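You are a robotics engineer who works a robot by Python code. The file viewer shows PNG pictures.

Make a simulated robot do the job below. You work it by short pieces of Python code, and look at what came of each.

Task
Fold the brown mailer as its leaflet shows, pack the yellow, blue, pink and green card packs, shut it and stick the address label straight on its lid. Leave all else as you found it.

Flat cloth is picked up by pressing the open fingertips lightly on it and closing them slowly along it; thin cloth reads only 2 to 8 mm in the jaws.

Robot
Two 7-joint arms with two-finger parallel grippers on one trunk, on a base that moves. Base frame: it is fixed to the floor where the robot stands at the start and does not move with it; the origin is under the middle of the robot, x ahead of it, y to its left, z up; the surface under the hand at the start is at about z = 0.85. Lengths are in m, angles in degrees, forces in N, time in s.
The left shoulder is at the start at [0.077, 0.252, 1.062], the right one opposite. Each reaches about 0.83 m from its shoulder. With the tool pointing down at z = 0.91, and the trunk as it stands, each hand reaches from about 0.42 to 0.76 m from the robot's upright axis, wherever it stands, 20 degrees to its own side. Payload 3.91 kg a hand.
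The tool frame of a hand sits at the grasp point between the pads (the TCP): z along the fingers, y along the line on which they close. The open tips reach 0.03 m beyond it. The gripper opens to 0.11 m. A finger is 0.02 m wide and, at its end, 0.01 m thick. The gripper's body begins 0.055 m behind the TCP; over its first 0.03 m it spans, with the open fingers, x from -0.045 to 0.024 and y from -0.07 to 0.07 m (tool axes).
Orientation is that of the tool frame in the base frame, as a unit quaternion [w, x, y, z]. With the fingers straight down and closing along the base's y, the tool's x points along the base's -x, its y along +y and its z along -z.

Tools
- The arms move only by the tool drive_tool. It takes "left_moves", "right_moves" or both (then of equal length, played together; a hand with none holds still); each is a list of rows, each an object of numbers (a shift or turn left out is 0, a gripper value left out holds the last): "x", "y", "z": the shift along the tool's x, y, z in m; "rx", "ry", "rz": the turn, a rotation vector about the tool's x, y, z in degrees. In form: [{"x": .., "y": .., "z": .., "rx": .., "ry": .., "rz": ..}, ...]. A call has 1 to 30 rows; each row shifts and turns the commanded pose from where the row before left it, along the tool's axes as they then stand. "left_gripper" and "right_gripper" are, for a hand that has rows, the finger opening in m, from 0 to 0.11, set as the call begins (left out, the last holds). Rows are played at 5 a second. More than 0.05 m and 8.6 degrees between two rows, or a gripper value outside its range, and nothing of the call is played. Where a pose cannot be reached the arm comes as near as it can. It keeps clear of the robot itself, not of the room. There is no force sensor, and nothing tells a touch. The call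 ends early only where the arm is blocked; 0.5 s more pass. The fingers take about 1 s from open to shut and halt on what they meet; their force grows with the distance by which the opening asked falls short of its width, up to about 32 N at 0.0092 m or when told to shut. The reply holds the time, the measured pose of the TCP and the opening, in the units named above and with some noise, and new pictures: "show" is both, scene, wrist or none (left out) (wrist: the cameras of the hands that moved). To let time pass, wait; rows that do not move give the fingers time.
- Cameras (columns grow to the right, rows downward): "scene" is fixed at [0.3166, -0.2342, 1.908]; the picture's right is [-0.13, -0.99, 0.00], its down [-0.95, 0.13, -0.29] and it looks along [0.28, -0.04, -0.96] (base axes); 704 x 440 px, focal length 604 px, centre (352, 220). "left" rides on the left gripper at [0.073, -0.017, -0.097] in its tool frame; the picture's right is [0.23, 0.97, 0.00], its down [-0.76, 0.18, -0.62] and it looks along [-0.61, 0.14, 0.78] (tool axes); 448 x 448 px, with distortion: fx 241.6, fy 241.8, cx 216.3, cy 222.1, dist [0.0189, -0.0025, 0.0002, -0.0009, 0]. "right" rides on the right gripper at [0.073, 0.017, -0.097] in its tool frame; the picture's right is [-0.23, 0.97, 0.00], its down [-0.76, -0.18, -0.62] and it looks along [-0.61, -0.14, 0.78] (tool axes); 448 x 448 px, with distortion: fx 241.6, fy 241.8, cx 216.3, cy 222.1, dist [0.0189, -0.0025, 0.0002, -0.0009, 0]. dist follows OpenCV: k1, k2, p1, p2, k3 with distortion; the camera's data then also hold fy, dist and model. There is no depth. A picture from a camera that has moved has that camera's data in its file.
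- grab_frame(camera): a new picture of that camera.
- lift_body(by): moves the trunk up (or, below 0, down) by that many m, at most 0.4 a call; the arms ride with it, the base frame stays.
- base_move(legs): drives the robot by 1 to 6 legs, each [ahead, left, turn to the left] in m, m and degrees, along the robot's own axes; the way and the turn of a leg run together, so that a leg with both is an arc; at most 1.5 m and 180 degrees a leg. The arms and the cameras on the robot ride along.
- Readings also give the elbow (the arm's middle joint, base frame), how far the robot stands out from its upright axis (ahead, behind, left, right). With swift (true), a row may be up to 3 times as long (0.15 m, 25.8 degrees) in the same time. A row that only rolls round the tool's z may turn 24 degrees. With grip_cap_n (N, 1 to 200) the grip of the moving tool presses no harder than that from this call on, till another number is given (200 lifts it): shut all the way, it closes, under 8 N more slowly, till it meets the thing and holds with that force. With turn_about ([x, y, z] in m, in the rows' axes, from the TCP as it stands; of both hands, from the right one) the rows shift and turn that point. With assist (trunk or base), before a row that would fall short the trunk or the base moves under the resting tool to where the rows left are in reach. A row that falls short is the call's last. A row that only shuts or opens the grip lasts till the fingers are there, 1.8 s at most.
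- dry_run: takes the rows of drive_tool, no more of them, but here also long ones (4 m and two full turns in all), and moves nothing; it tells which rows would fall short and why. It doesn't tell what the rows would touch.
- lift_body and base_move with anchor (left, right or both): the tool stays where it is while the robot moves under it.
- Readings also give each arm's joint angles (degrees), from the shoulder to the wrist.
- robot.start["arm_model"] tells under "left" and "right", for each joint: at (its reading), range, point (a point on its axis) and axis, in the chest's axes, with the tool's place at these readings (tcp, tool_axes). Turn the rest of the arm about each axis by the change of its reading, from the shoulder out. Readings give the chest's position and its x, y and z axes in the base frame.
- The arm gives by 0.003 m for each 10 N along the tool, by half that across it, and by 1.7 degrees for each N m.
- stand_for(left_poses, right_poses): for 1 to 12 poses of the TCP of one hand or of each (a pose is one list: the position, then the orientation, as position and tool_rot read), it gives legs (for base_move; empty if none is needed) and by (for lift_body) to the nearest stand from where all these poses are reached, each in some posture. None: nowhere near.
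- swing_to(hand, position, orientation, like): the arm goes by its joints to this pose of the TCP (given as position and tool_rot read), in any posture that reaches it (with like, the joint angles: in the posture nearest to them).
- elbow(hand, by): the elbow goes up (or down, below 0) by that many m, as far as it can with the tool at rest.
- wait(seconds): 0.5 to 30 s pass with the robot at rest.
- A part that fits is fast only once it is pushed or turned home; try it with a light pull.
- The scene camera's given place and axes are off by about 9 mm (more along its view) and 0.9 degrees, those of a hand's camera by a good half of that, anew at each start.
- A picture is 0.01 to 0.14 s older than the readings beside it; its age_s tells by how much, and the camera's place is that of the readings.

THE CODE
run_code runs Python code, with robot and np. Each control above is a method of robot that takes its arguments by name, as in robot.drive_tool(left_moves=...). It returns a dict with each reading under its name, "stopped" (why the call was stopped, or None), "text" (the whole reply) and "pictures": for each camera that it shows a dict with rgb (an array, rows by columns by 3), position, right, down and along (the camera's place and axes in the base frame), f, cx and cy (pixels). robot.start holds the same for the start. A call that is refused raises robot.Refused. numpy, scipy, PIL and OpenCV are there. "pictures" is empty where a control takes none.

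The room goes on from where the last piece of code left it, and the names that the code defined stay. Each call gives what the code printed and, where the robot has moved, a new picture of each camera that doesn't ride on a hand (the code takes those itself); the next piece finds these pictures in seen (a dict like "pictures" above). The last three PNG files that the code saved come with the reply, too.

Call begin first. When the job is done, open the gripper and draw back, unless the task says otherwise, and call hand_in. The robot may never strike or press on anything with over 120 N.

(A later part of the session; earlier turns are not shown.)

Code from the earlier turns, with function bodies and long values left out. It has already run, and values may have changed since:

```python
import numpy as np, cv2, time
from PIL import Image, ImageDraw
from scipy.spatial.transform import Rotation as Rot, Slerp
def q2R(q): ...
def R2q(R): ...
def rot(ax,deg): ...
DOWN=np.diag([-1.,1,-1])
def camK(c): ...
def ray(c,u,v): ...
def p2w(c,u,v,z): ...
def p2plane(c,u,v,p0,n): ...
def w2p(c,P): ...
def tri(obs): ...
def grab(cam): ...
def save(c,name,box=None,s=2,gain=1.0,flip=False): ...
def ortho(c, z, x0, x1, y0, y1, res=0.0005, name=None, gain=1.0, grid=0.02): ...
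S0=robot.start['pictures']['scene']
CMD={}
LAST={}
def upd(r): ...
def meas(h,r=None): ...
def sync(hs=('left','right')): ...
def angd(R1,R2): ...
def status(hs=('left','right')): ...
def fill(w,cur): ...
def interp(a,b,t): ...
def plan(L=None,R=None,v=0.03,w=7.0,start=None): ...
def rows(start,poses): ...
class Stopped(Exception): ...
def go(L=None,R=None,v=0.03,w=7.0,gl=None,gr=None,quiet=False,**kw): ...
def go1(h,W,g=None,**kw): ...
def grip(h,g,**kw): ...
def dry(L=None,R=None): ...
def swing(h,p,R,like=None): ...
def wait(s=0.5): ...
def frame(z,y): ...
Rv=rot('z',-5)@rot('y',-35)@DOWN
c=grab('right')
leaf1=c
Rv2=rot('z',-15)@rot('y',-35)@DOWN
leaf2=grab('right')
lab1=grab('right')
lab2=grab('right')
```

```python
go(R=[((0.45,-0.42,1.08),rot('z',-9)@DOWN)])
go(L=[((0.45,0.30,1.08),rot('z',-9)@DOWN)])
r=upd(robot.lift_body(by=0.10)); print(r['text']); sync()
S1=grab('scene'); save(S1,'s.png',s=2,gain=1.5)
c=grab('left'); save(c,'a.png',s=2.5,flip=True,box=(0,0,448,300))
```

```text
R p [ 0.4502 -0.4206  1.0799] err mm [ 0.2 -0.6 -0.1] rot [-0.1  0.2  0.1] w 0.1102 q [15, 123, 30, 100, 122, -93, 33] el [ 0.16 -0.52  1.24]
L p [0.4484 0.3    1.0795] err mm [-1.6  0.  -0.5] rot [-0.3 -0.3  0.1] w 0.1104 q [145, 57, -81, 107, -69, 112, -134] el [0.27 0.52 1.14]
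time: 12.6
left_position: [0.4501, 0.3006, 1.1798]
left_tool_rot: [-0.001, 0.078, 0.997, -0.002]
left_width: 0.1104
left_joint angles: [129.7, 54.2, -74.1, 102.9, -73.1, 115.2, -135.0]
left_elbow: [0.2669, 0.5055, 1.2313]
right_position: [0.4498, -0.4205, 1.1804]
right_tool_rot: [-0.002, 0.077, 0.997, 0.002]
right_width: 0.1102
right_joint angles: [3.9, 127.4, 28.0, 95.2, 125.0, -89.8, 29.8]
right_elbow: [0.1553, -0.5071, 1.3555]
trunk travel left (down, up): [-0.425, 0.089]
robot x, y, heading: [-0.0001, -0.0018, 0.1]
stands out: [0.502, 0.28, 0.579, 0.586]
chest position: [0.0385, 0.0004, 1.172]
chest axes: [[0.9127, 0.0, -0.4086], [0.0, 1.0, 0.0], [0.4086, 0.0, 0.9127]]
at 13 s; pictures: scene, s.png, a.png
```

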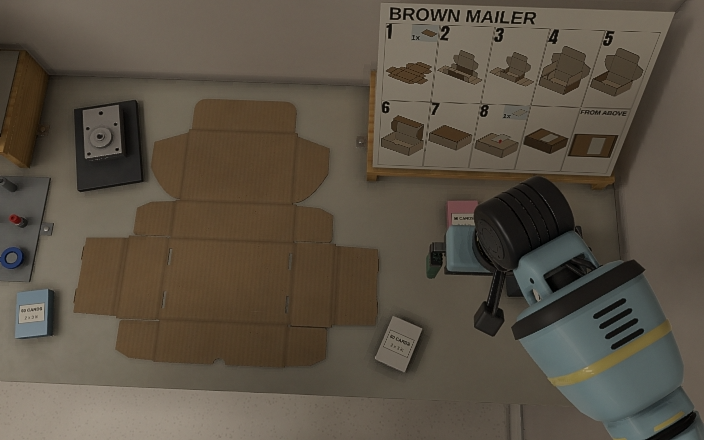

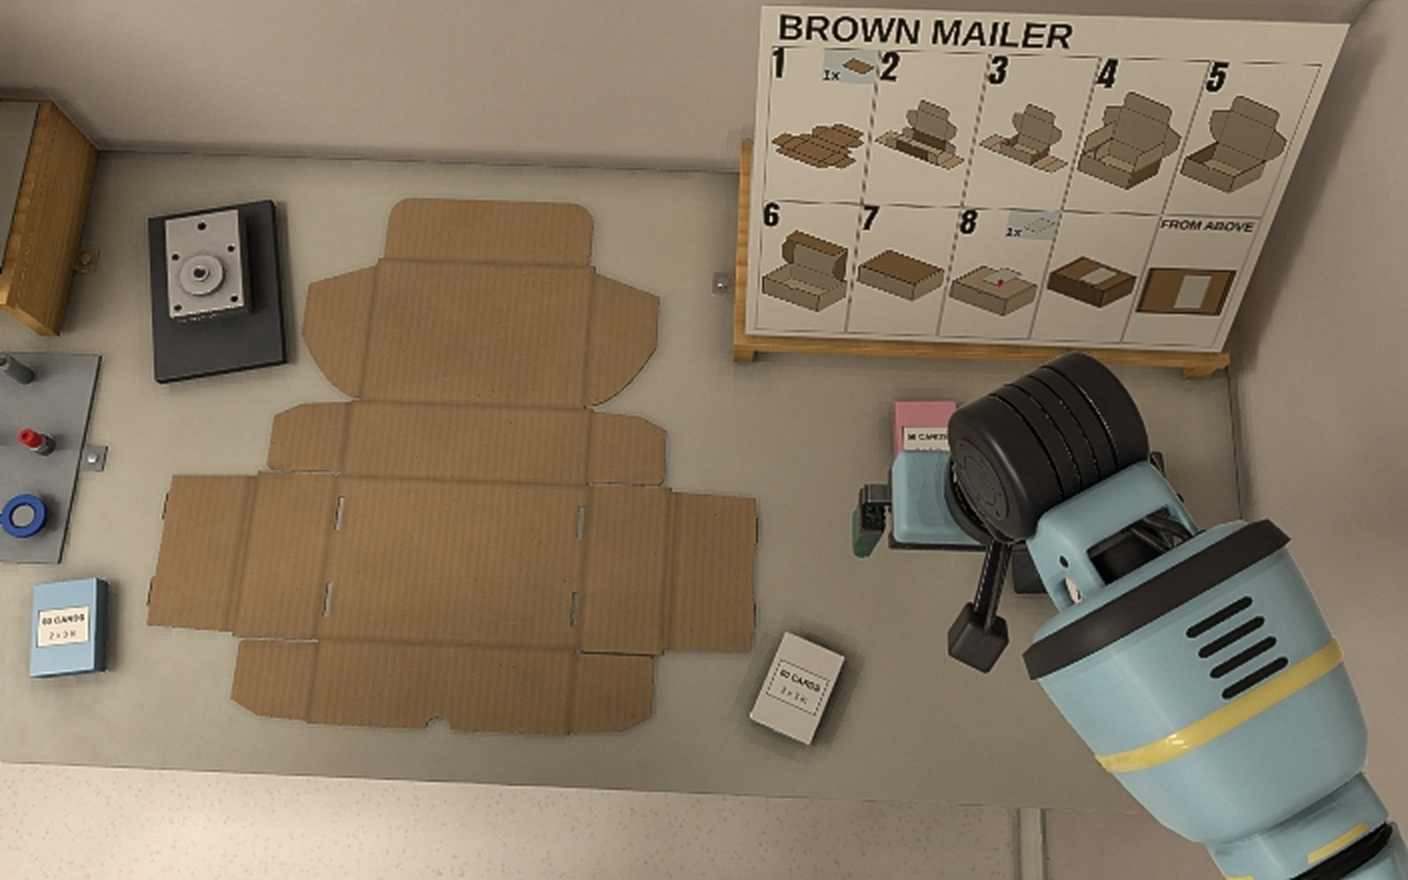

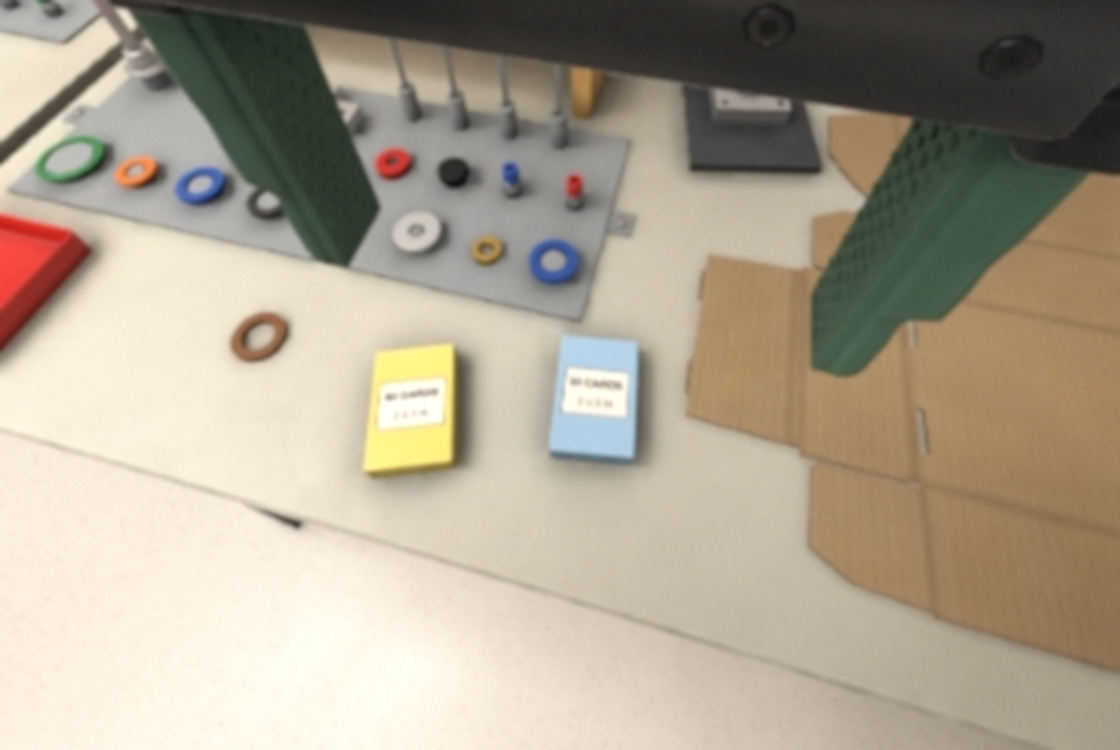

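```python
lib3=r'''
from scipy.optimize import least_squares
AM=robot.start['arm_model']
def chest(r=None):
    r=r or LAST
    return np.array(r['chest position']), np.array(r['chest axes']).T
def rotv(a,t):
    x,y,z=a; K=np.array([[0,-z,y],[z,0,-x],[-y,x,0]]); return np.eye(3)+np.sin(t)*K+(1-np.cos(t))*K@K
def fk(h,q,ch=None):
    m=AM[h]; cp,cR=ch or chest(); R=cR.copy(); t=cp.copy(); pts=[]; axs=[]
    for i in range(7):
        a=np.array(m['axis'][i]); a=a/np.linalg.norm(a); p=np.array(m['point'][i])
        pts.append(R@p+t); axs.append(R@a)
        Ri=rotv(a,np.radians(q[i]-m['at'][i])); t=t+R@(p-Ri@p); R=R@Ri
    T=np.array(m['tool_axes']).T; U,_,V=np.linalg.svd(T)
    return R@np.array(m['tcp'])+t, R@U@V, pts, axs
def ik(h,p,R,q0,ch=None,it=60):
    q=np.array(q0,float); rg=np.array(AM[h]['range'])
    for _ in range(it):
        P,Q,pts,axs=fk(h,q,ch)
        e=np.r_[p-P,0.3*Rot.from_matrix(R@Q.T).as_rotvec()]
        if np.linalg.norm(e)<2e-4: break
        J=np.array([np.r_[np.cross(a,P-o),0.3*a] for o,a in zip(pts,axs)]).T
        fr=np.ones(7)
        for _k in range(2):
            Jf=J*fr; dq=np.degrees(Jf.T@np.linalg.solve(Jf@Jf.T+1e-4*np.eye(6),e))
            fr[((q<=rg[:,0]+1e-6)&(dq<0))|((q>=rg[:,1]-1e-6)&(dq>0))]=0
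        dq*=min(1,20/max(np.abs(dq).max(),1e-9)); q=np.clip(q+dq,rg[:,0],rg[:,1])
    return q,np.linalg.norm(e)
def margin(h,q):
    rg=np.array(AM[h]['range']); return np.minimum(q-rg[:,0],rg[:,1]-q).min()
def iks(h,p,R,n=40,ch=None,top=8,pr=True):
    rg=np.array(AM[h]['range']); out=[]; rs=np.random.RandomState(0)
    for _ in range(n):
        q,e=ik(h,np.array(p,float),R,rs.uniform(rg[:,0],rg[:,1])*0.7+0.3*rg.mean(1),ch)
        if e<1e-3 and all(np.abs(q-o).max()>20 for o in out): out.append(q)
    out.sort(key=lambda q:-margin(h,q))
    if pr:
        for q in out[:top]: print(np.round(q).astype(int),'margin',round(margin(h,q)),'elbow',np.round(fk(h,q,ch)[2][3],2))
    return out
'''
open('lib3.py','w').write(lib3); exec(lib3)
for h in ['left','right']:
    P,Q,pts,axs=fk(h,LAST[h+'_joint angles']); print(P-meas(h)[0],angd(Q,meas(h)[1])); print(np.array(pts))
print('L'); _=iks('left',(0.55,0.0,0.89),rot('z',-9)@DOWN)
print('R'); _=iks('right',(0.53,-0.1,0.89),rot('z',-9)@DOWN)
```

```text
[-0.0008  0.0001 -0.0007] 0.10097272523808998
[[0.0568 0.1824 1.1638]
 [0.0568 0.2524 1.1638]
 [0.113  0.3334 1.1796]
 [0.2646 0.5054 1.2303]
 [0.3382 0.4537 1.28  ]
 [0.45   0.3013 1.3691]
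 [0.4497 0.3011 1.3141]]
[ 0.0007 -0.0003 -0.0006] 0.2235583500802961
[[ 0.0568 -0.1816  1.1638]
 [ 0.0568 -0.2516  1.1638]
 [ 0.0778 -0.331   1.2207]
 [ 0.1554 -0.5074  1.3549]
 [ 0.2561 -0.4954  1.3713]
 [ 0.4513 -0.4211  1.3698]
 [ 0.4511 -0.421   1.3148]]
L
[105   6 -90  69  82 -85  54] margin 29 elbow [0.39 0.26 1.11]
[ 103    6  -88   69 -101   87 -126] margin 28 elbow [0.38 0.26 1.1 ]
[ 117    4 -111   69  -79   72 -126] margin 27 elbow [0.39 0.25 1.17]
[ 128   -2 -130   69  -59   59 -131] margin 17 elbow [0.38 0.22 1.22]
[  90    3  -66   70   59 -100   49] margin 15 elbow [0.37 0.25 1.04]
[  89    3  -64   69 -123  102 -132] margin 13 elbow [0.36 0.24 1.03]
[ 135  -11 -147   69  143  -50   39] margin 0 elbow [0.37 0.18 1.26]
R
[ 121   21 -115   88  -82   68 -107] margin 32 elbow [ 0.38 -0.34  1.19]
[104  24 -89  88  81 -86  73] margin 29 elbow [ 0.37 -0.36  1.11]
[ 100   24  -84   88 -103   90 -108] margin 25 elbow [ 0.36 -0.36  1.09]
[ 134   12 -136   88  -63   53 -113] margin 11 elbow [ 0.37 -0.3   1.26]
[  82   18  -57   88 -123  107 -116] margin 8 elbow [ 0.34 -0.33  1.01]
[  79   16  -53   88   53 -110   62] margin 5 elbow [ 0.34 -0.32  0.99]
[ 140    5 -147   88  132  -44   60] margin 0 elbow [ 0.37 -0.26  1.29]
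at 13 s; pictures: none, as the robot has not moved
```

```python
R0=rot('z',-9.3)@DOWN
pl=np.array([0.50,0.20,1.08]); pr_=np.array([0.47,-0.30,1.08])
ql,e=ik('left',pl,R0,[115,15,-90,80,82,-85,54]); print(ql,e)
qr,e=ik('right',pr_,R0,[115,25,-90,80,82,-85,73]); print(qr,e)
for h,q in (('left',ql),('right',qr)):
    q0=np.array(LAST[h+'_joint angles'])
    for t in np.linspace(0,1,7):
        P,Q,pts,_=fk(h,q0+(q-q0)*t); print(h,np.round(P,2),np.round(Q[:,2],2),np.round(pts[3],2))
```

```text
[ 122.8316   40.6779  -83.5634   99.779    98.7017 -100.7381   50.9965] 7.325963492724979e-05
[ 123.8887   57.0938  -84.0534  106.9866   99.3701 -101.8971   60.4586] 1.1358347889908864e-06
left [0.45 0.3  1.18] [-0. -0. -1.] [0.26 0.51 1.23]
left [0.44 0.15 1.22] [-0.11 -0.7  -0.71] [0.28 0.5  1.23]
left [0.46 0.08 1.33] [-0.04 -1.   -0.07] [0.29 0.49 1.22]
left [0.56 0.09 1.38] [ 0.41 -0.86  0.3 ] [0.3  0.48 1.22]
left [0.65 0.13 1.31] [ 0.84 -0.55  0.  ] [0.31 0.47 1.22]
left [0.63 0.16 1.16] [ 0.69 -0.28 -0.67] [0.32 0.46 1.21]
left [0.5  0.2  1.08] [-0.  0. -1.] [0.32 0.45 1.21]
right [ 0.45 -0.42  1.18] [-0.  0. -1.] [ 0.16 -0.51  1.35]
right [ 0.4  -0.51  1.16] [ 0.04  0.08 -1.  ] [ 0.09 -0.55  1.31]
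right [ 0.37 -0.53  1.11] [ 0.05  0.21 -0.98] [ 0.06 -0.58  1.24]
right [ 0.38 -0.5   1.06] [ 0.03  0.32 -0.95] [ 0.08 -0.58  1.18]
right [ 0.42 -0.43  1.04] [-0.03  0.34 -0.94] [ 0.13 -0.58  1.14]
right [ 0.45 -0.36  1.05] [-0.06  0.24 -0.97] [ 0.2  -0.55  1.15]
right [ 0.47 -0.3   1.08] [ 0.  0. -1.] [ 0.26 -0.51  1.2 ]
at 13 s; pictures: none, as the robot has not moved
```

```python
swing('right',pr_,R0,like=qr)
swing('left',pl,R0,like=ql)
print(LAST['text'])
```

```text
R p [ 0.4706 -0.2992  1.08  ] err mm [0.6 0.8 0. ] rot [ 0.1 -0.   0.1] w 0.1102 q [122, 57, -82, 107, 99, -102, 60] el [ 0.26 -0.51  1.2 ]
L p [0.4998 0.2009 1.0797] err mm [-0.2  0.9 -0.3] rot [-0.  -0.1  0. ] w 0.1104 q [120, 41, -81, 100, 97, -102, 51] el [0.33 0.45 1.2 ]
time: 24.0
left_position: [0.4998, 0.2009, 1.0797]
left_tool_rot: [0.001, 0.081, 0.997, 0.0]
left_width: 0.1104
left_joint angles: [120.5, 40.7, -81.2, 99.9, 97.3, -101.9, 51.1]
left_elbow: [0.3255, 0.4488, 1.2043]
right_position: [0.4703, -0.2995, 1.0802]
right_tool_rot: [0.0, 0.08, 0.997, 0.002]
right_width: 0.1102
right_joint angles: [122.2, 57.1, -82.8, 107.0, 98.8, -102.1, 60.4]
right_elbow: [0.2608, -0.5154, 1.1973]
trunk travel left (down, up): [-0.425, 0.089]
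robot x, y, heading: [-0.0001, -0.0018, 0.1]
stands out: [0.55, 0.28, 0.517, 0.586]
chest position: [0.0377, 0.0011, 1.1731]
chest axes: [[0.915, 0.0, -0.4034], [0.0, 1.0, -0.0001], [0.4034, 0.0001, 0.915]]
at 24 s; pictures: scene
```

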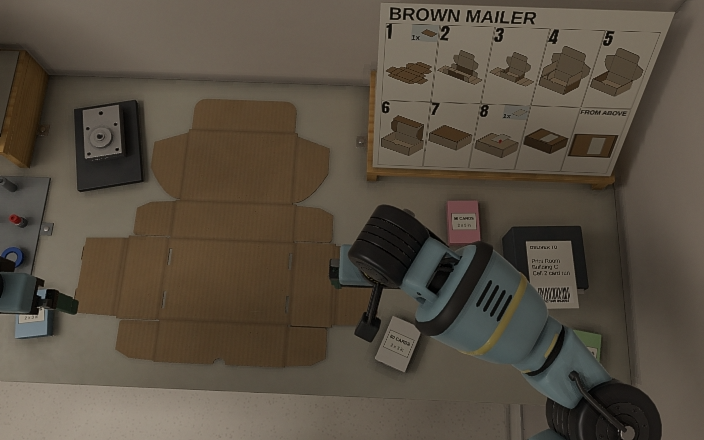

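```python
VIEWS=[]
def view(h,p,R):
    go1(h,[(p,R)],v=0.04,w=8,quiet=True); wait(0.5); c=grab(h); c['h']=h; VIEWS.append(c); return c
go(R=[((0.45,-0.40,1.08),R0)],quiet=True)
for p,yaw,tx,ty in [((0.50,0.08,1.06),-9,0,0),((0.52,-0.02,1.02),-9,0,0),((0.48,0.0,0.96),-9,0,-10),((0.60,0.02,1.0),-9,0,-15),((0.55,0.08,1.0),-70,0,0),((0.55,0.04,0.96),-99,0,0),((0.52,-0.02,1.0),45,0,0),((0.55,0.0,1.05),80,0,0)]:
    view('left',p,rot('z',yaw)@rot('x',tx)@rot('y',ty)@DOWN)
go(L=[((0.48,0.28,1.08),R0)],v=0.04)
for p,yaw,tx,ty in [((0.48,-0.16,1.06),-9,0,0),((0.50,-0.06,1.02),-9,0,0),((0.46,-0.08,0.96),-9,0,-10),((0.58,-0.12,1.0),-9,0,-15),((0.52,-0.16,1.0),50,0,0),((0.53,-0.12,0.96),81,0,0),((0.52,-0.06,1.0),-55,0,0),((0.54,-0.08,1.05),-95,0,0)]:
    view('right',p,rot('z',yaw)@rot('x',tx)@rot('y',ty)@DOWN)
go(R=[((0.45,-0.40,1.08),R0)],v=0.04)
ims=[v['rgb'][:300] for v in VIEWS]
Image.fromarray(np.vstack([np.hstack(ims[i:i+4]) for i in range(0,16,4)])).save('a.png')
SS=[grab('scene') for _ in range(6)]
S1=dict(SS[0]); S1['rgb']=np.mean([s['rgb'] for s in SS],0).astype(np.uint8)
```

```text
L p [0.4786 0.2792 1.08  ] err mm [-1.4 -0.8  0. ] rot [-0.2 -0.2  0.1] w 0.1104 q [120, 53, -79, 106, 98, -104, 44] el [0.28 0.5  1.19]
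R p [ 0.4492 -0.4003  1.0819] err mm [-0.8 -0.3  1.9] rot [ 0.1 -0.1  0. ] w 0.1102 q [124, 70, -84, 106, 98, -103, 46] el [ 0.19 -0.55  1.2 ]
at 66 s; pictures: scene, a.png
```

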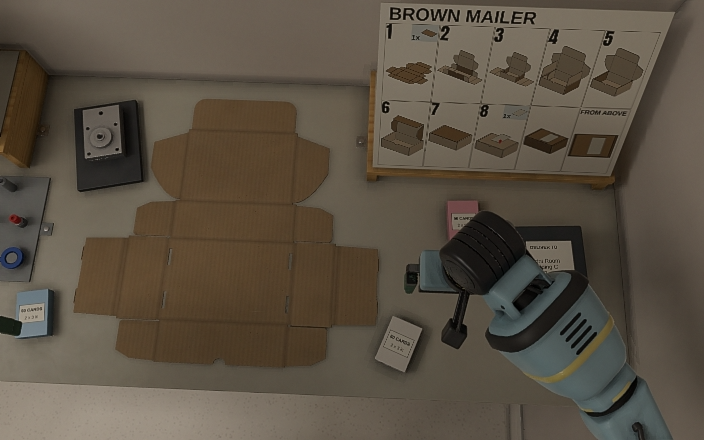

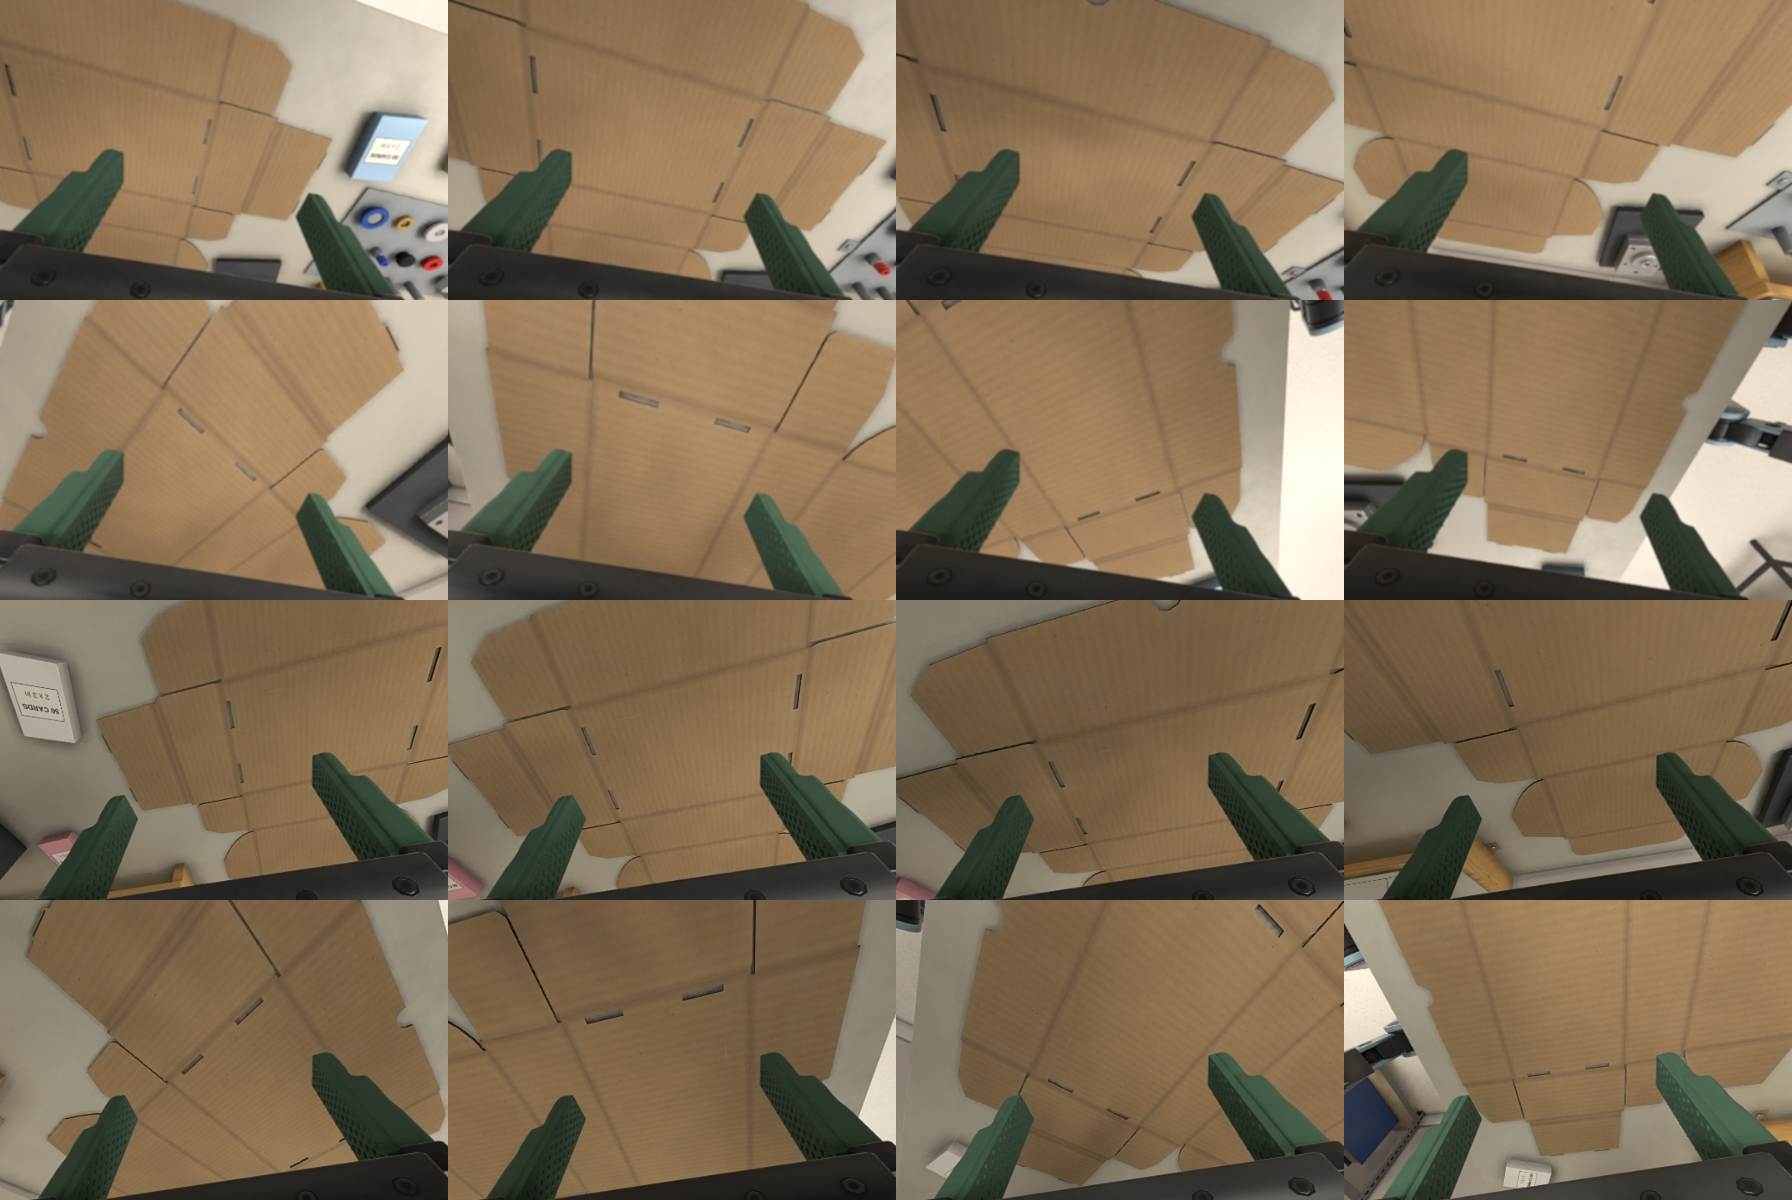

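```python
import pickle
pickle.dump((VIEWS,S1,S0,leaf1,leaf2,lab1,lab2),open('views.pkl','wb'))
DELTA={'left':np.zeros(6),'right':np.zeros(6),'scene':np.zeros(6)}
def corr(c,d):
    M=np.array([c['right'],c['down'],c['along']]).T
    U,_,V=np.linalg.svd(M); M=U@V
    M2=M@Rot.from_rotvec(d[3:]).as_matrix(); o=dict(c)
    o['position']=np.array(c['position'])+M@d[:3]; o['right'],o['down'],o['along']=M2.T
    return o
def brown(a):
    a=a.astype(np.float32)+1
    return (a[...,0]-a[...,2])/(a[...,0]+a[...,2]+20)
def handmask(c):
    a=c['rgb'].astype(int); m=((a[...,1]>a[...,0]+8)).astype(np.uint8)
    m=cv2.dilate(cv2.morphologyEx(m,cv2.MORPH_OPEN,np.ones((3,3))),np.ones((7,7)))
    uu,vv=np.meshgrid(np.arange(448),np.arange(448))
    if c['h']=='left': m[vv>238+uu*0.125]=1
    else: m[vv>302-uu*0.125]=1
    m[:2]=1;m[:,:2]=1;m[:,-2:]=1
    return m
px=[(471,623),(448,751),(826,686),(803,812),(224,533),(187,745),(378,457),(440,243),(986,340),(970,558),(552,215),(891,273),(505,446),(858,507),(1052,904),(898,982),(967,650),(912,895),(351,545),(310,790)]
F0=[np.array([0.98-r*0.0006,0.34-c*0.0006,0.85]) for c,r in px]+[p2w(S1,219,360,0.85),p2w(S1,116,349,0.85),p2w(S1,378.5,249,0.85)]
res=0.0005
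def patch(c,P,rad): return ortho(c,P[2],P[0]-rad,P[0]+rad+1e-9,P[1]-rad,P[1]+rad+1e-9,res=res)
def observe(Fw,srch):
    obs=[]
    for j,P in enumerate(Fw):
        Sc=corr(S1,DELTA['scene']); T=cv2.GaussianBlur(brown(patch(Sc,P,0.018)),(0,0),1.5)
        obs.append((-1,j,w2p(Sc,P)[0]))
        for i,v in enumerate(VIEWS):
            c=corr(v,DELTA[v['h']])
            cm=dict(c); cm['rgb']=np.repeat((1-handmask(v))[...,None]*255,3,2).astype(np.uint8)
            if np.dot(P-c['position'],c['along'])<0.05: continue
            I=cv2.GaussianBlur(brown(patch(c,P,0.018+srch)),(0,0),1.5)
            m=cv2.matchTemplate(I,T,cv2.TM_CCOEFF_NORMED); _,mx,_,loc=cv2.minMaxLoc(m)
            o=(np.array(m.shape)-1)/2
            Q=P-np.array([(loc[1]-o[0])*res,(loc[0]-o[1])*res,0])
            if mx>0.8 and patch(cm,Q,0.016).min()>200: obs.append((i,j,w2p(c,Q)[0]))
    return obs
def bundle(obs,Fw):
    n=len(Fw)
    def f(x):
        D={'left':x[0:6],'right':x[6:12],'scene':x[12:18]}; z=x[18]; XY=x[19:].reshape(n,2)
        cs={i:corr(v,D[v['h']]) for i,v in enumerate(VIEWS)}; cs[-1]=corr(S1,D['scene'])
        r=[w2p(cs[i],[*XY[j],z])[0]-uv for i,j,uv in obs]
        return np.r_[np.ravel(r),x[:18]/np.tile([.005]*3+[.01]*3,3)*0.3]
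    x0=np.r_[DELTA['left'],DELTA['right'],DELTA['scene'],Fw[0][2],np.array(Fw)[:,:2].ravel()]
    s=least_squares(f,x0,loss='soft_l1',x_scale=0.01); x=s.x
    DELTA.update(left=x[0:6],right=x[6:12],scene=x[12:18])
    print(len(obs),'rms',np.sqrt(np.mean(s.fun[:-18]**2)),'z',x[18]); print(DELTA)
    return [np.r_[p,x[18]] for p in x[19:].reshape(n,2)]
Fw=F0
for srch in (0.025,0.008,0.005):
    obs=observe(Fw,srch); Fw=bundle(obs,Fw)
print(np.array(Fw))
```

```text
121 rms 0.4432788912771441 z 0.8540799978309881
{'left': array([-0.0012,  0.0011, -0.0033, -0.0079,  0.004 , -0.0027]), 'right': array([-0.0009,  0.0003, -0.0024, -0.0044,  0.0066,  0.0034]), 'scene': array([ 0.0064,  0.0016, -0.0116,  0.0031, -0.0032, -0.0055])}
121 rms 0.4545912185557192 z 0.8551523888421041
{'left': array([-0.0011,  0.0014, -0.0039, -0.0089,  0.0037, -0.0023]), 'right': array([-0.0003,  0.0012, -0.0031, -0.0036,  0.0046,  0.0037]), 'scene': array([ 0.0061,  0.0013, -0.0117,  0.0028, -0.0032, -0.0051])}
120 rms 0.47296094089524116 z 0.8546809331602533
{'left': array([-0.001 ,  0.0011, -0.0039, -0.009 ,  0.0035, -0.0021]), 'right': array([-0.0005,  0.0009, -0.0028, -0.0036,  0.0054,  0.0037]), 'scene': array([ 0.0065,  0.0016, -0.0119,  0.0031, -0.0034, -0.0053])}
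[[ 0.6029  0.0571  0.8547]
 [ 0.5276  0.07    0.8547]
 [ 0.5669 -0.158   0.8547]
 [ 0.4926 -0.1435  0.8547]
 [ 0.659   0.2071  0.8547]
 [ 0.5288  0.2271  0.8547]
 [ 0.7053  0.1133  0.8547]
 [ 0.8354  0.0768  0.8547]
 [ 0.777  -0.2545  0.8547]
 [ 0.6446 -0.2451  0.8547]
 [ 0.8517  0.009   0.8547]
 [ 0.8171 -0.1962  0.8547]
 [ 0.7107  0.0416  0.8547]
 [ 0.6752 -0.1782  0.8547]
 [ 0.4366 -0.2952  0.8547]
 [ 0.3895 -0.2045  0.8547]
 [ 0.5892 -0.2432  0.8547]
 [ 0.443  -0.2105  0.8547]
 [ 0.6519  0.1307  0.8547]
 [ 0.5023  0.1527  0.8547]
 [ 0.4101 -0.0185  0.8547]
 [ 0.4485  0.1546  0.8547]
 [ 0.5689 -0.3186  0.8547]]
at 66 s; pictures: none, as the robot has not moved
```

```python
_grab0=grab
def grab(cam):
    c=robot.grab_frame(camera=cam)['pictures'][cam]; c['h']=cam; return corr(c,DELTA[cam])
def scene(n=3):
    ss=[grab('scene') for _ in range(n)]; s=ss[0]; s['rgb']=np.mean([x['rgb'] for x in ss],0).astype(np.uint8); return s
sl=np.array(Fw[:4]); ctr=sl.mean(0); dv=(sl[0]+sl[1]-sl[2]-sl[3]); yaw=np.degrees(np.arctan2(dv[1],dv[0]))-90
print(ctr,yaw,np.linalg.norm(dv)/2)
BOX={'o':np.array([ctr[0],ctr[1],0.851]),'yaw':yaw}
def B(u,v,z=0.0): return BOX['o']+rot('z',BOX['yaw'])@np.array([u,v,z],float)
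def Binv(P): return rot('z',BOX['yaw']).T@(np.array(P)-BOX['o'])
def BR(): return rot('z',BOX['yaw'])
def inbox(c):
    o=dict(c); o['position']=Binv(c['position'])
    for k in('right','down','along'): o[k]=BR().T@c[k]
    return o
def mosaic(vs,z,u0,u1,v0,v1,res):
    acc=0;ws=0
    for v in vs:
        c=inbox(corr(v,DELTA[v['h']])); I=ortho(c,z,u0,u1,v0,v1,res).astype(float)
        cm=dict(c); cm['rgb']=np.repeat((1-handmask(v))[...,None]*255,3,2).astype(np.uint8)
        W=(ortho(cm,z,u0,u1,v0,v1,res)[...,0]>250)*1.0
        X,Y=np.meshgrid(np.arange(u1,u0,-res),np.arange(v1,v0,-res),indexing='ij')
        d=np.sqrt((X-c['position'][0])**2+(Y-c['position'][1])**2+(z-c['position'][2])**2)
        W=W*((c['position'][2]-z)/d**2)**4*(3 if v['h']=='right' else 1)
        acc=acc+I*W[...,None]; ws=ws+W
    return (acc/np.maximum(ws,1e-9)[...,None]).astype(np.uint8)
def gridsave(out,u1,v1,res,name,grid=0.02):
    im=Image.fromarray(out); D=ImageDraw.Draw(im)
    for x in np.arange(np.floor(u1/grid)*grid,u1-out.shape[0]*res,-grid):
        D.text((0,(u1-x)/res-5),'%d'%round(x*1000),fill=(0,0,255))
        for y in np.arange(np.floor(v1/grid)*grid,v1-out.shape[1]*res,-grid):
            cu,cv=(v1-y)/res,(u1-x)/res; D.line([(cu-2,cv),(cu+2,cv)],fill=(0,255,255)); D.line([(cu,cv-2),(cu,cv+2)],fill=(0,255,255))
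            D.text((cu-8,0),'%d'%round(y*1000),fill=(0,0,255))
    im.save(name)
gridsave(mosaic(VIEWS,0.0035,-0.16,0.16,-0.29,0.29,0.00033),0.16,0.29,0.00033,'a.png')
gridsave(ortho(inbox(corr(S1,DELTA['scene'])),0.0035,-0.17,0.37,-0.30,0.30,0.0005,gain=1.7),0.37,0.30,0.0005,'b.png')
```

```text
[ 0.5475 -0.0436  0.8547] -9.40602036403007 0.21718250196520514
at 66 s; pictures: a.png, b.png
```

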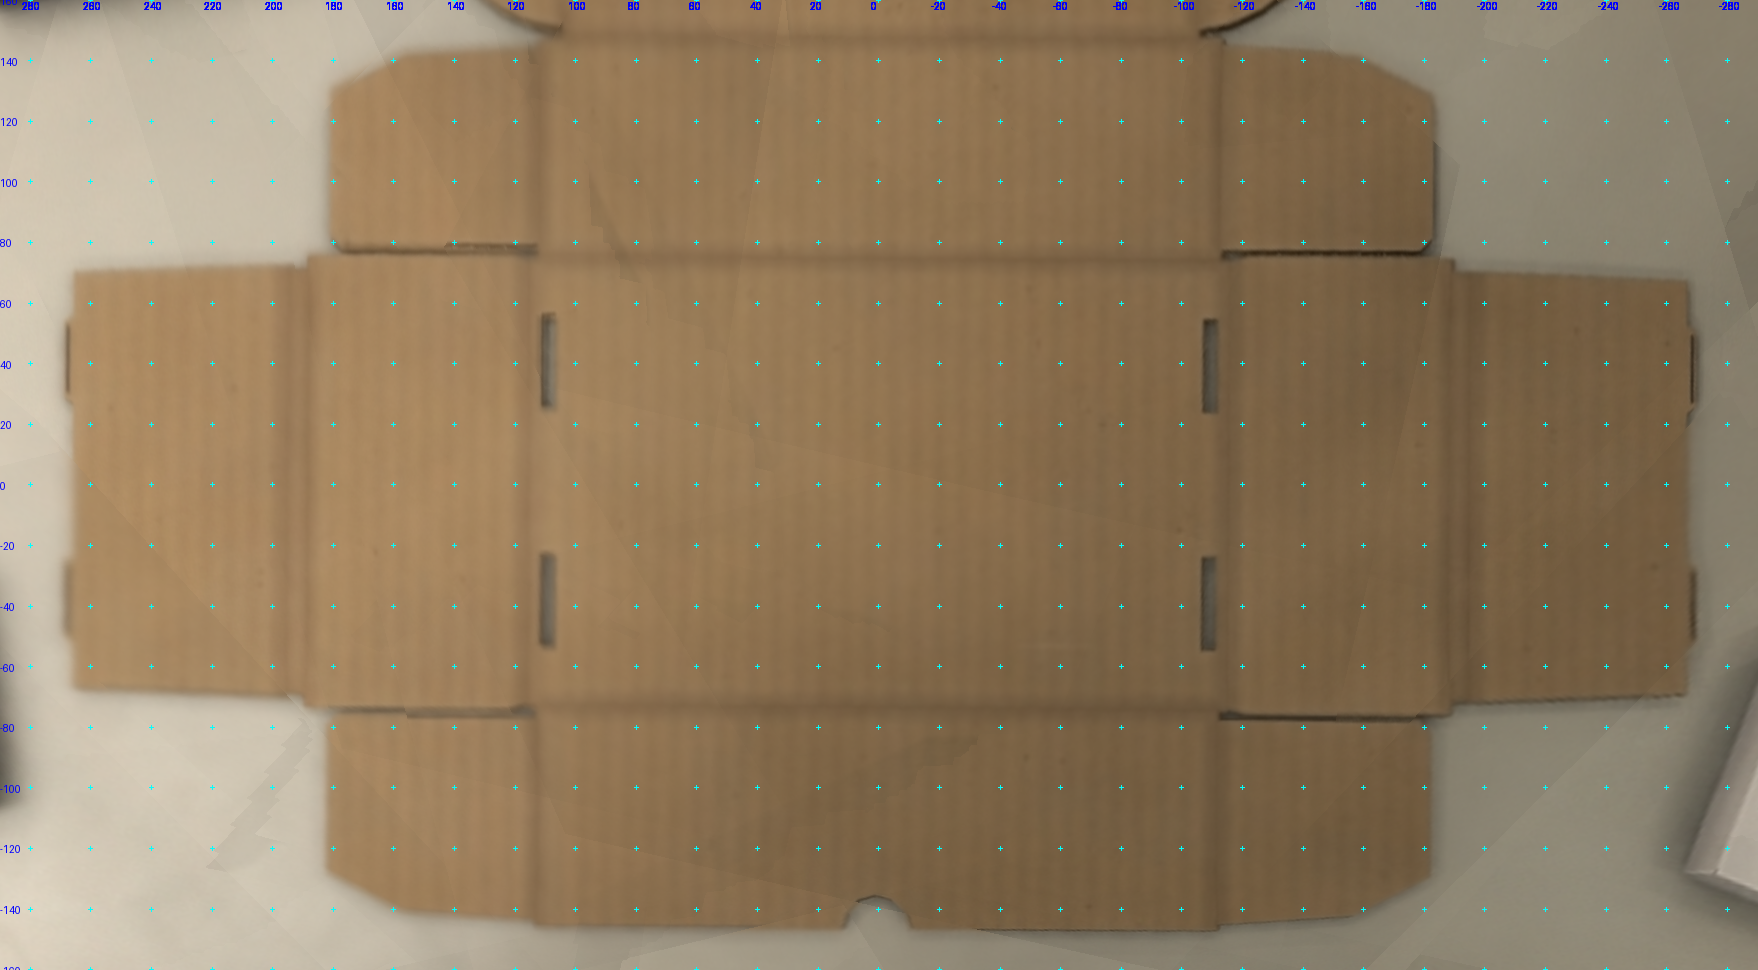

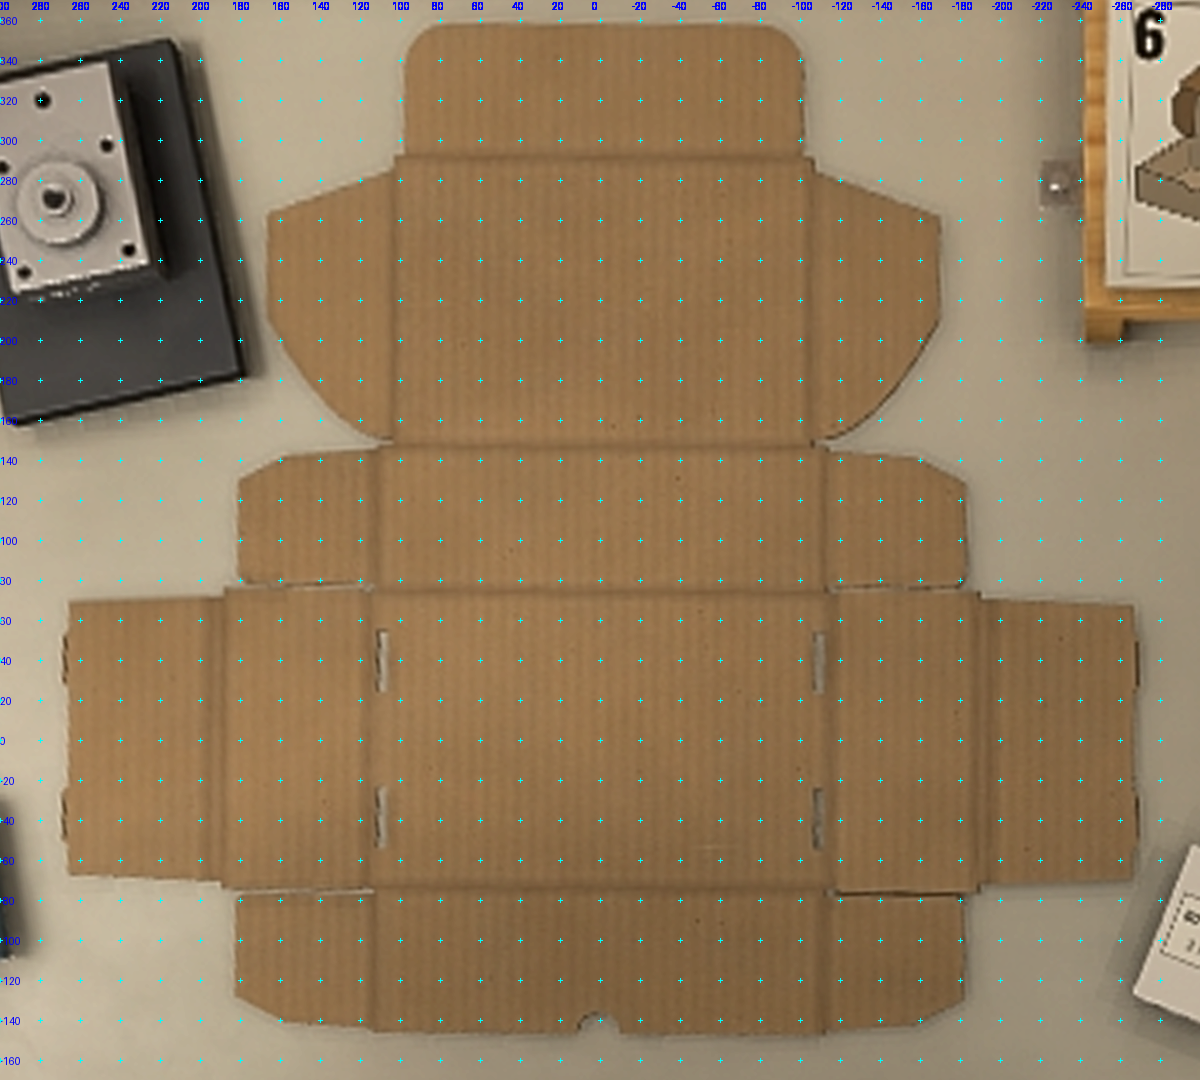

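```python
BOX['yaw']=-9.7; BOX['o']=BOX['o']+rot('z',-9.7)@np.array([0.0003,-0.0003,0])
def T(yaw=0,tu=0,tv=0):
    # tool down, yawed in the box frame, then leaned so that the fingers point towards +u by tu and towards +v by tv
    return BR()@rot('x',tv)@rot('y',-tu)@rot('z',yaw)@DOWN
print(T(0,20,0)[:,2],T(0,0,20)[:,2])
go(L=[(B(0,0.06,0.20),T(0)),(B(0,0.02,0.07),T(0))],gl=0.03)
go(R=[(B(-0.02,-0.24,0.2),T(90,0,20)),(B(0,-0.12,0.09),T(90,0,35))])
c1=grab('right'); save(c1,'a.png',s=3,flip=True,box=(0,0,448,300))
go(L=[(B(0,0.02,0.07),T(-80))],gl=0.03)
c2=grab('right'); save(c2,'b.png',s=3,flip=True,box=(0,0,448,300))
```

```text
[ 0.3371 -0.0576 -0.9397] [ 0.0576  0.3371 -0.9397]
L p [ 0.5508 -0.0253  0.9197] err mm [-0.3 -1.1 -1.3] rot [-0.1  0.  -0.2] w 0.0295 q [108, 2, -90, 66, 84, -87, 54] el [0.39 0.24 1.13]
R p [ 0.5283 -0.1605  0.9419] err mm [0.8 1.7 0.9] rot [-0.   0.2  0.1] w 0.1102 q [101, 49, -84, 100, 101, -59, -36] el [ 0.29 -0.49  1.11]
L p [ 0.5506 -0.0248  0.9214] err mm [-0.5 -0.6  0.4] rot [-0.2  0.1 -0.4] w 0.0295 q [109, 3, -91, 66, 86, -86, -26] el [0.39 0.24 1.13]
at 77 s; pictures: scene, a.png, b.png
```

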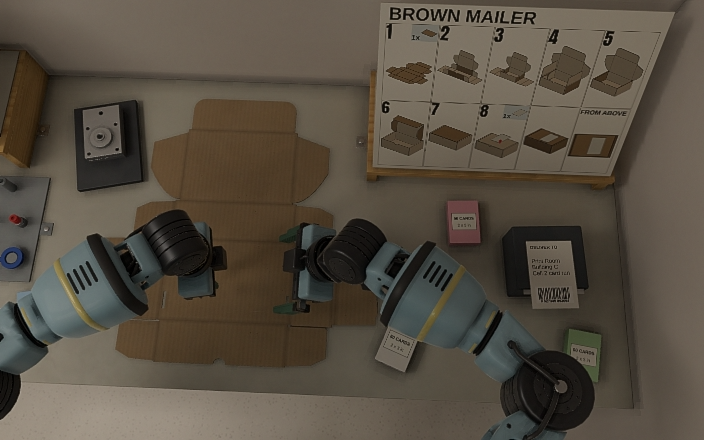

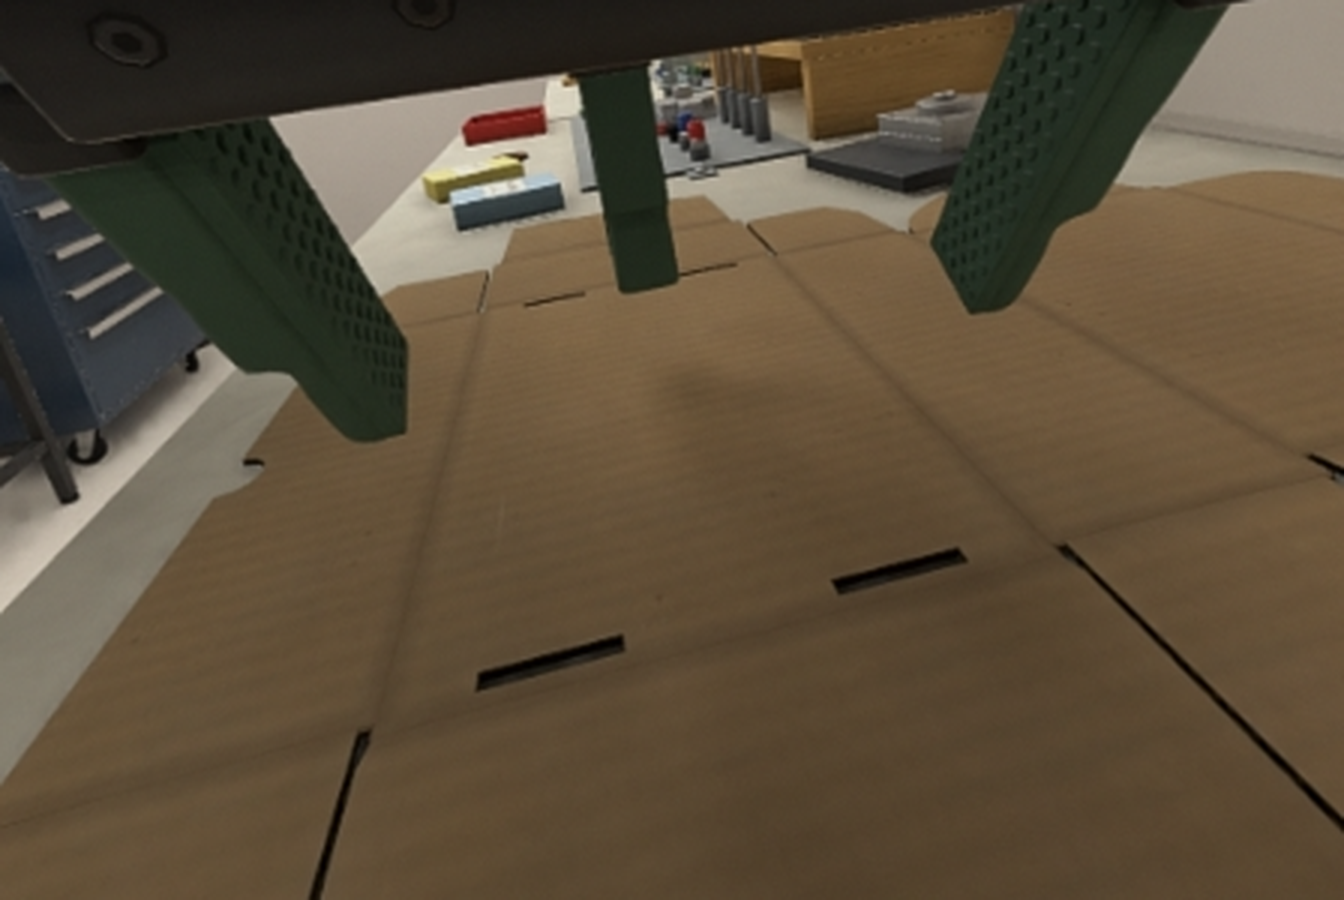

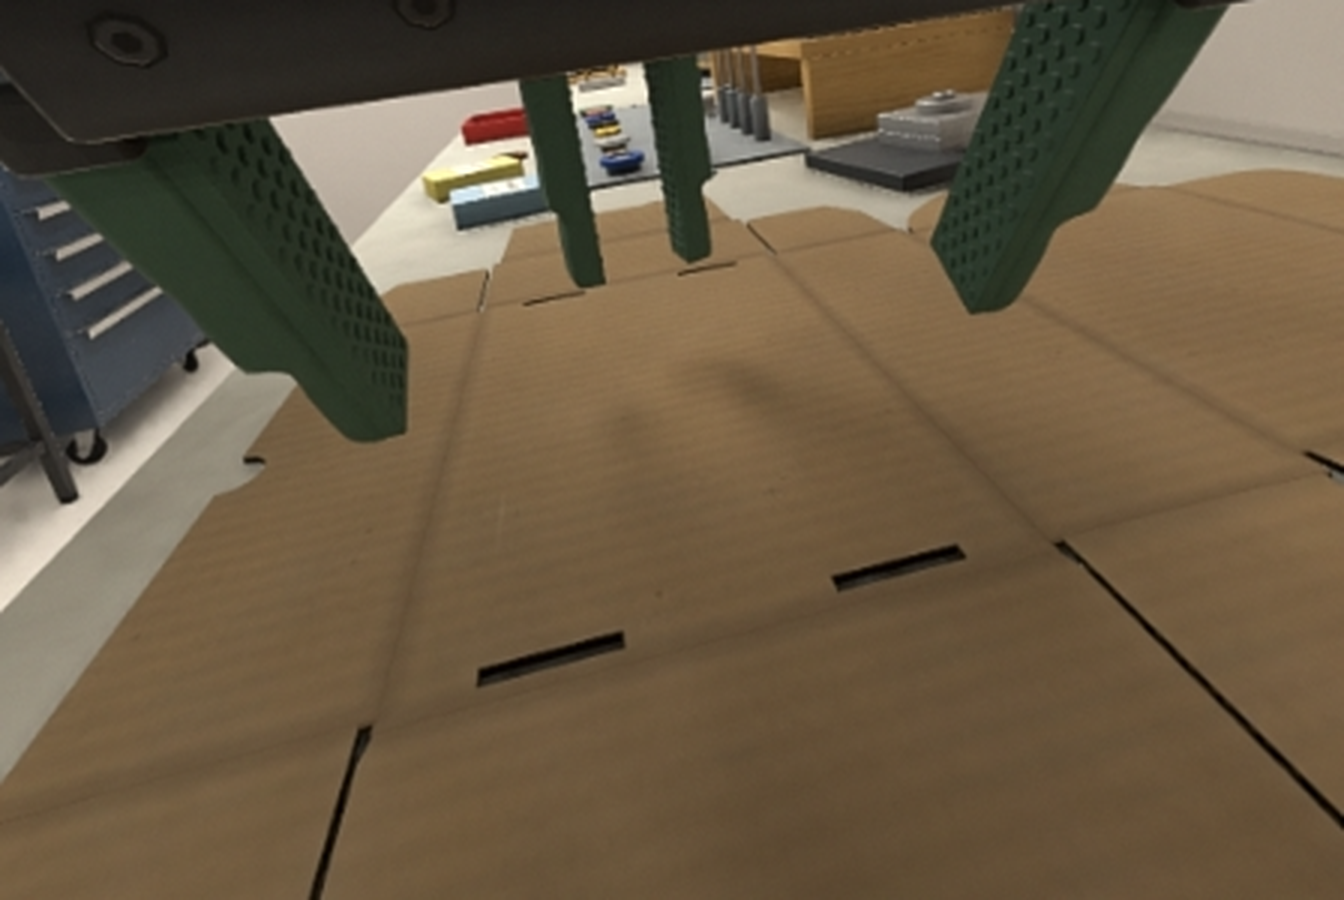

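```python
go(R=[(B(0,-0.24,0.10),T(90,0,35))],quiet=True)
c3=grab('right'); save(c3,'a.png',s=3,flip=True,box=(0,0,448,300))
go(R=[(B(-0.02,-0.24,0.14),T(90,0,20)),(B(-0.12,-0.14,0.14),T(0,20,0)),(B(-0.13,-0.14,0.06),T(0,30,0))],quiet=True)
c4=grab('right'); save(c4,'b.png',s=3,flip=True,box=(0,0,448,300))
go(R=[(B(-0.12,-0.18,0.14),T(0,0,0))],quiet=True)
def probe(h,p0,R,d,n,step=0.001,lim=0.003):
    d=np.array(d,float); go1(h,[(p0,R)],quiet=True,v=0.02); e0=None
    for i in range(n):
        go1(h,[(p0+d*step*(i+1),R)],quiet=True); m=meas(h)[0]; e=np.dot(CMD[h][0]-m,d)
        print('cmd',np.round(CMD[h][0],4),'meas',m,'lag %.1f'%(e*1000))
        if e0 is None: e0=e
        if e-e0>lim: break
grip('left',0.0,quiet=True)
probe('left',B(0,0.02,0.042),T(-90),(0,0,-1),16)
```

```text
cmd [ 0.5511 -0.0242  0.892 ] meas [ 0.5502 -0.0241  0.8918] lag -0.2
cmd [ 0.5511 -0.0242  0.891 ] meas [ 0.5498 -0.0244  0.8904] lag -0.6
cmd [ 0.5511 -0.0242  0.89  ] meas [ 0.5513 -0.0236  0.8911] lag 1.1
cmd [ 0.5511 -0.0242  0.889 ] meas [ 0.5509 -0.0246  0.889 ] lag 0.0
cmd [ 0.5511 -0.0242  0.888 ] meas [ 0.5513 -0.0236  0.8867] lag -1.3
cmd [ 0.5511 -0.0242  0.887 ] meas [ 0.5515 -0.0243  0.8867] lag -0.3
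cmd [ 0.5511 -0.0242  0.886 ] meas [ 0.5516 -0.0248  0.8862] lag 0.2
cmd [ 0.5511 -0.0242  0.885 ] meas [ 0.5515 -0.0238  0.8842] lag -0.8
cmd [ 0.5511 -0.0242  0.884 ] meas [ 0.5501 -0.0246  0.8834] lag -0.6
cmd [ 0.5511 -0.0242  0.883 ] meas [ 0.55   -0.0246  0.8834] lag 0.4
cmd [ 0.5511 -0.0242  0.882 ] meas [ 0.5501 -0.0247  0.883 ] lag 1.0
cmd [ 0.5511 -0.0242  0.881 ] meas [ 0.55   -0.0247  0.883 ] lag 2.0
cmd [ 0.5511 -0.0242  0.88  ] meas [ 0.5498 -0.0247  0.8829] lag 2.9
at 92 s; pictures: scene, a.png, b.png
```

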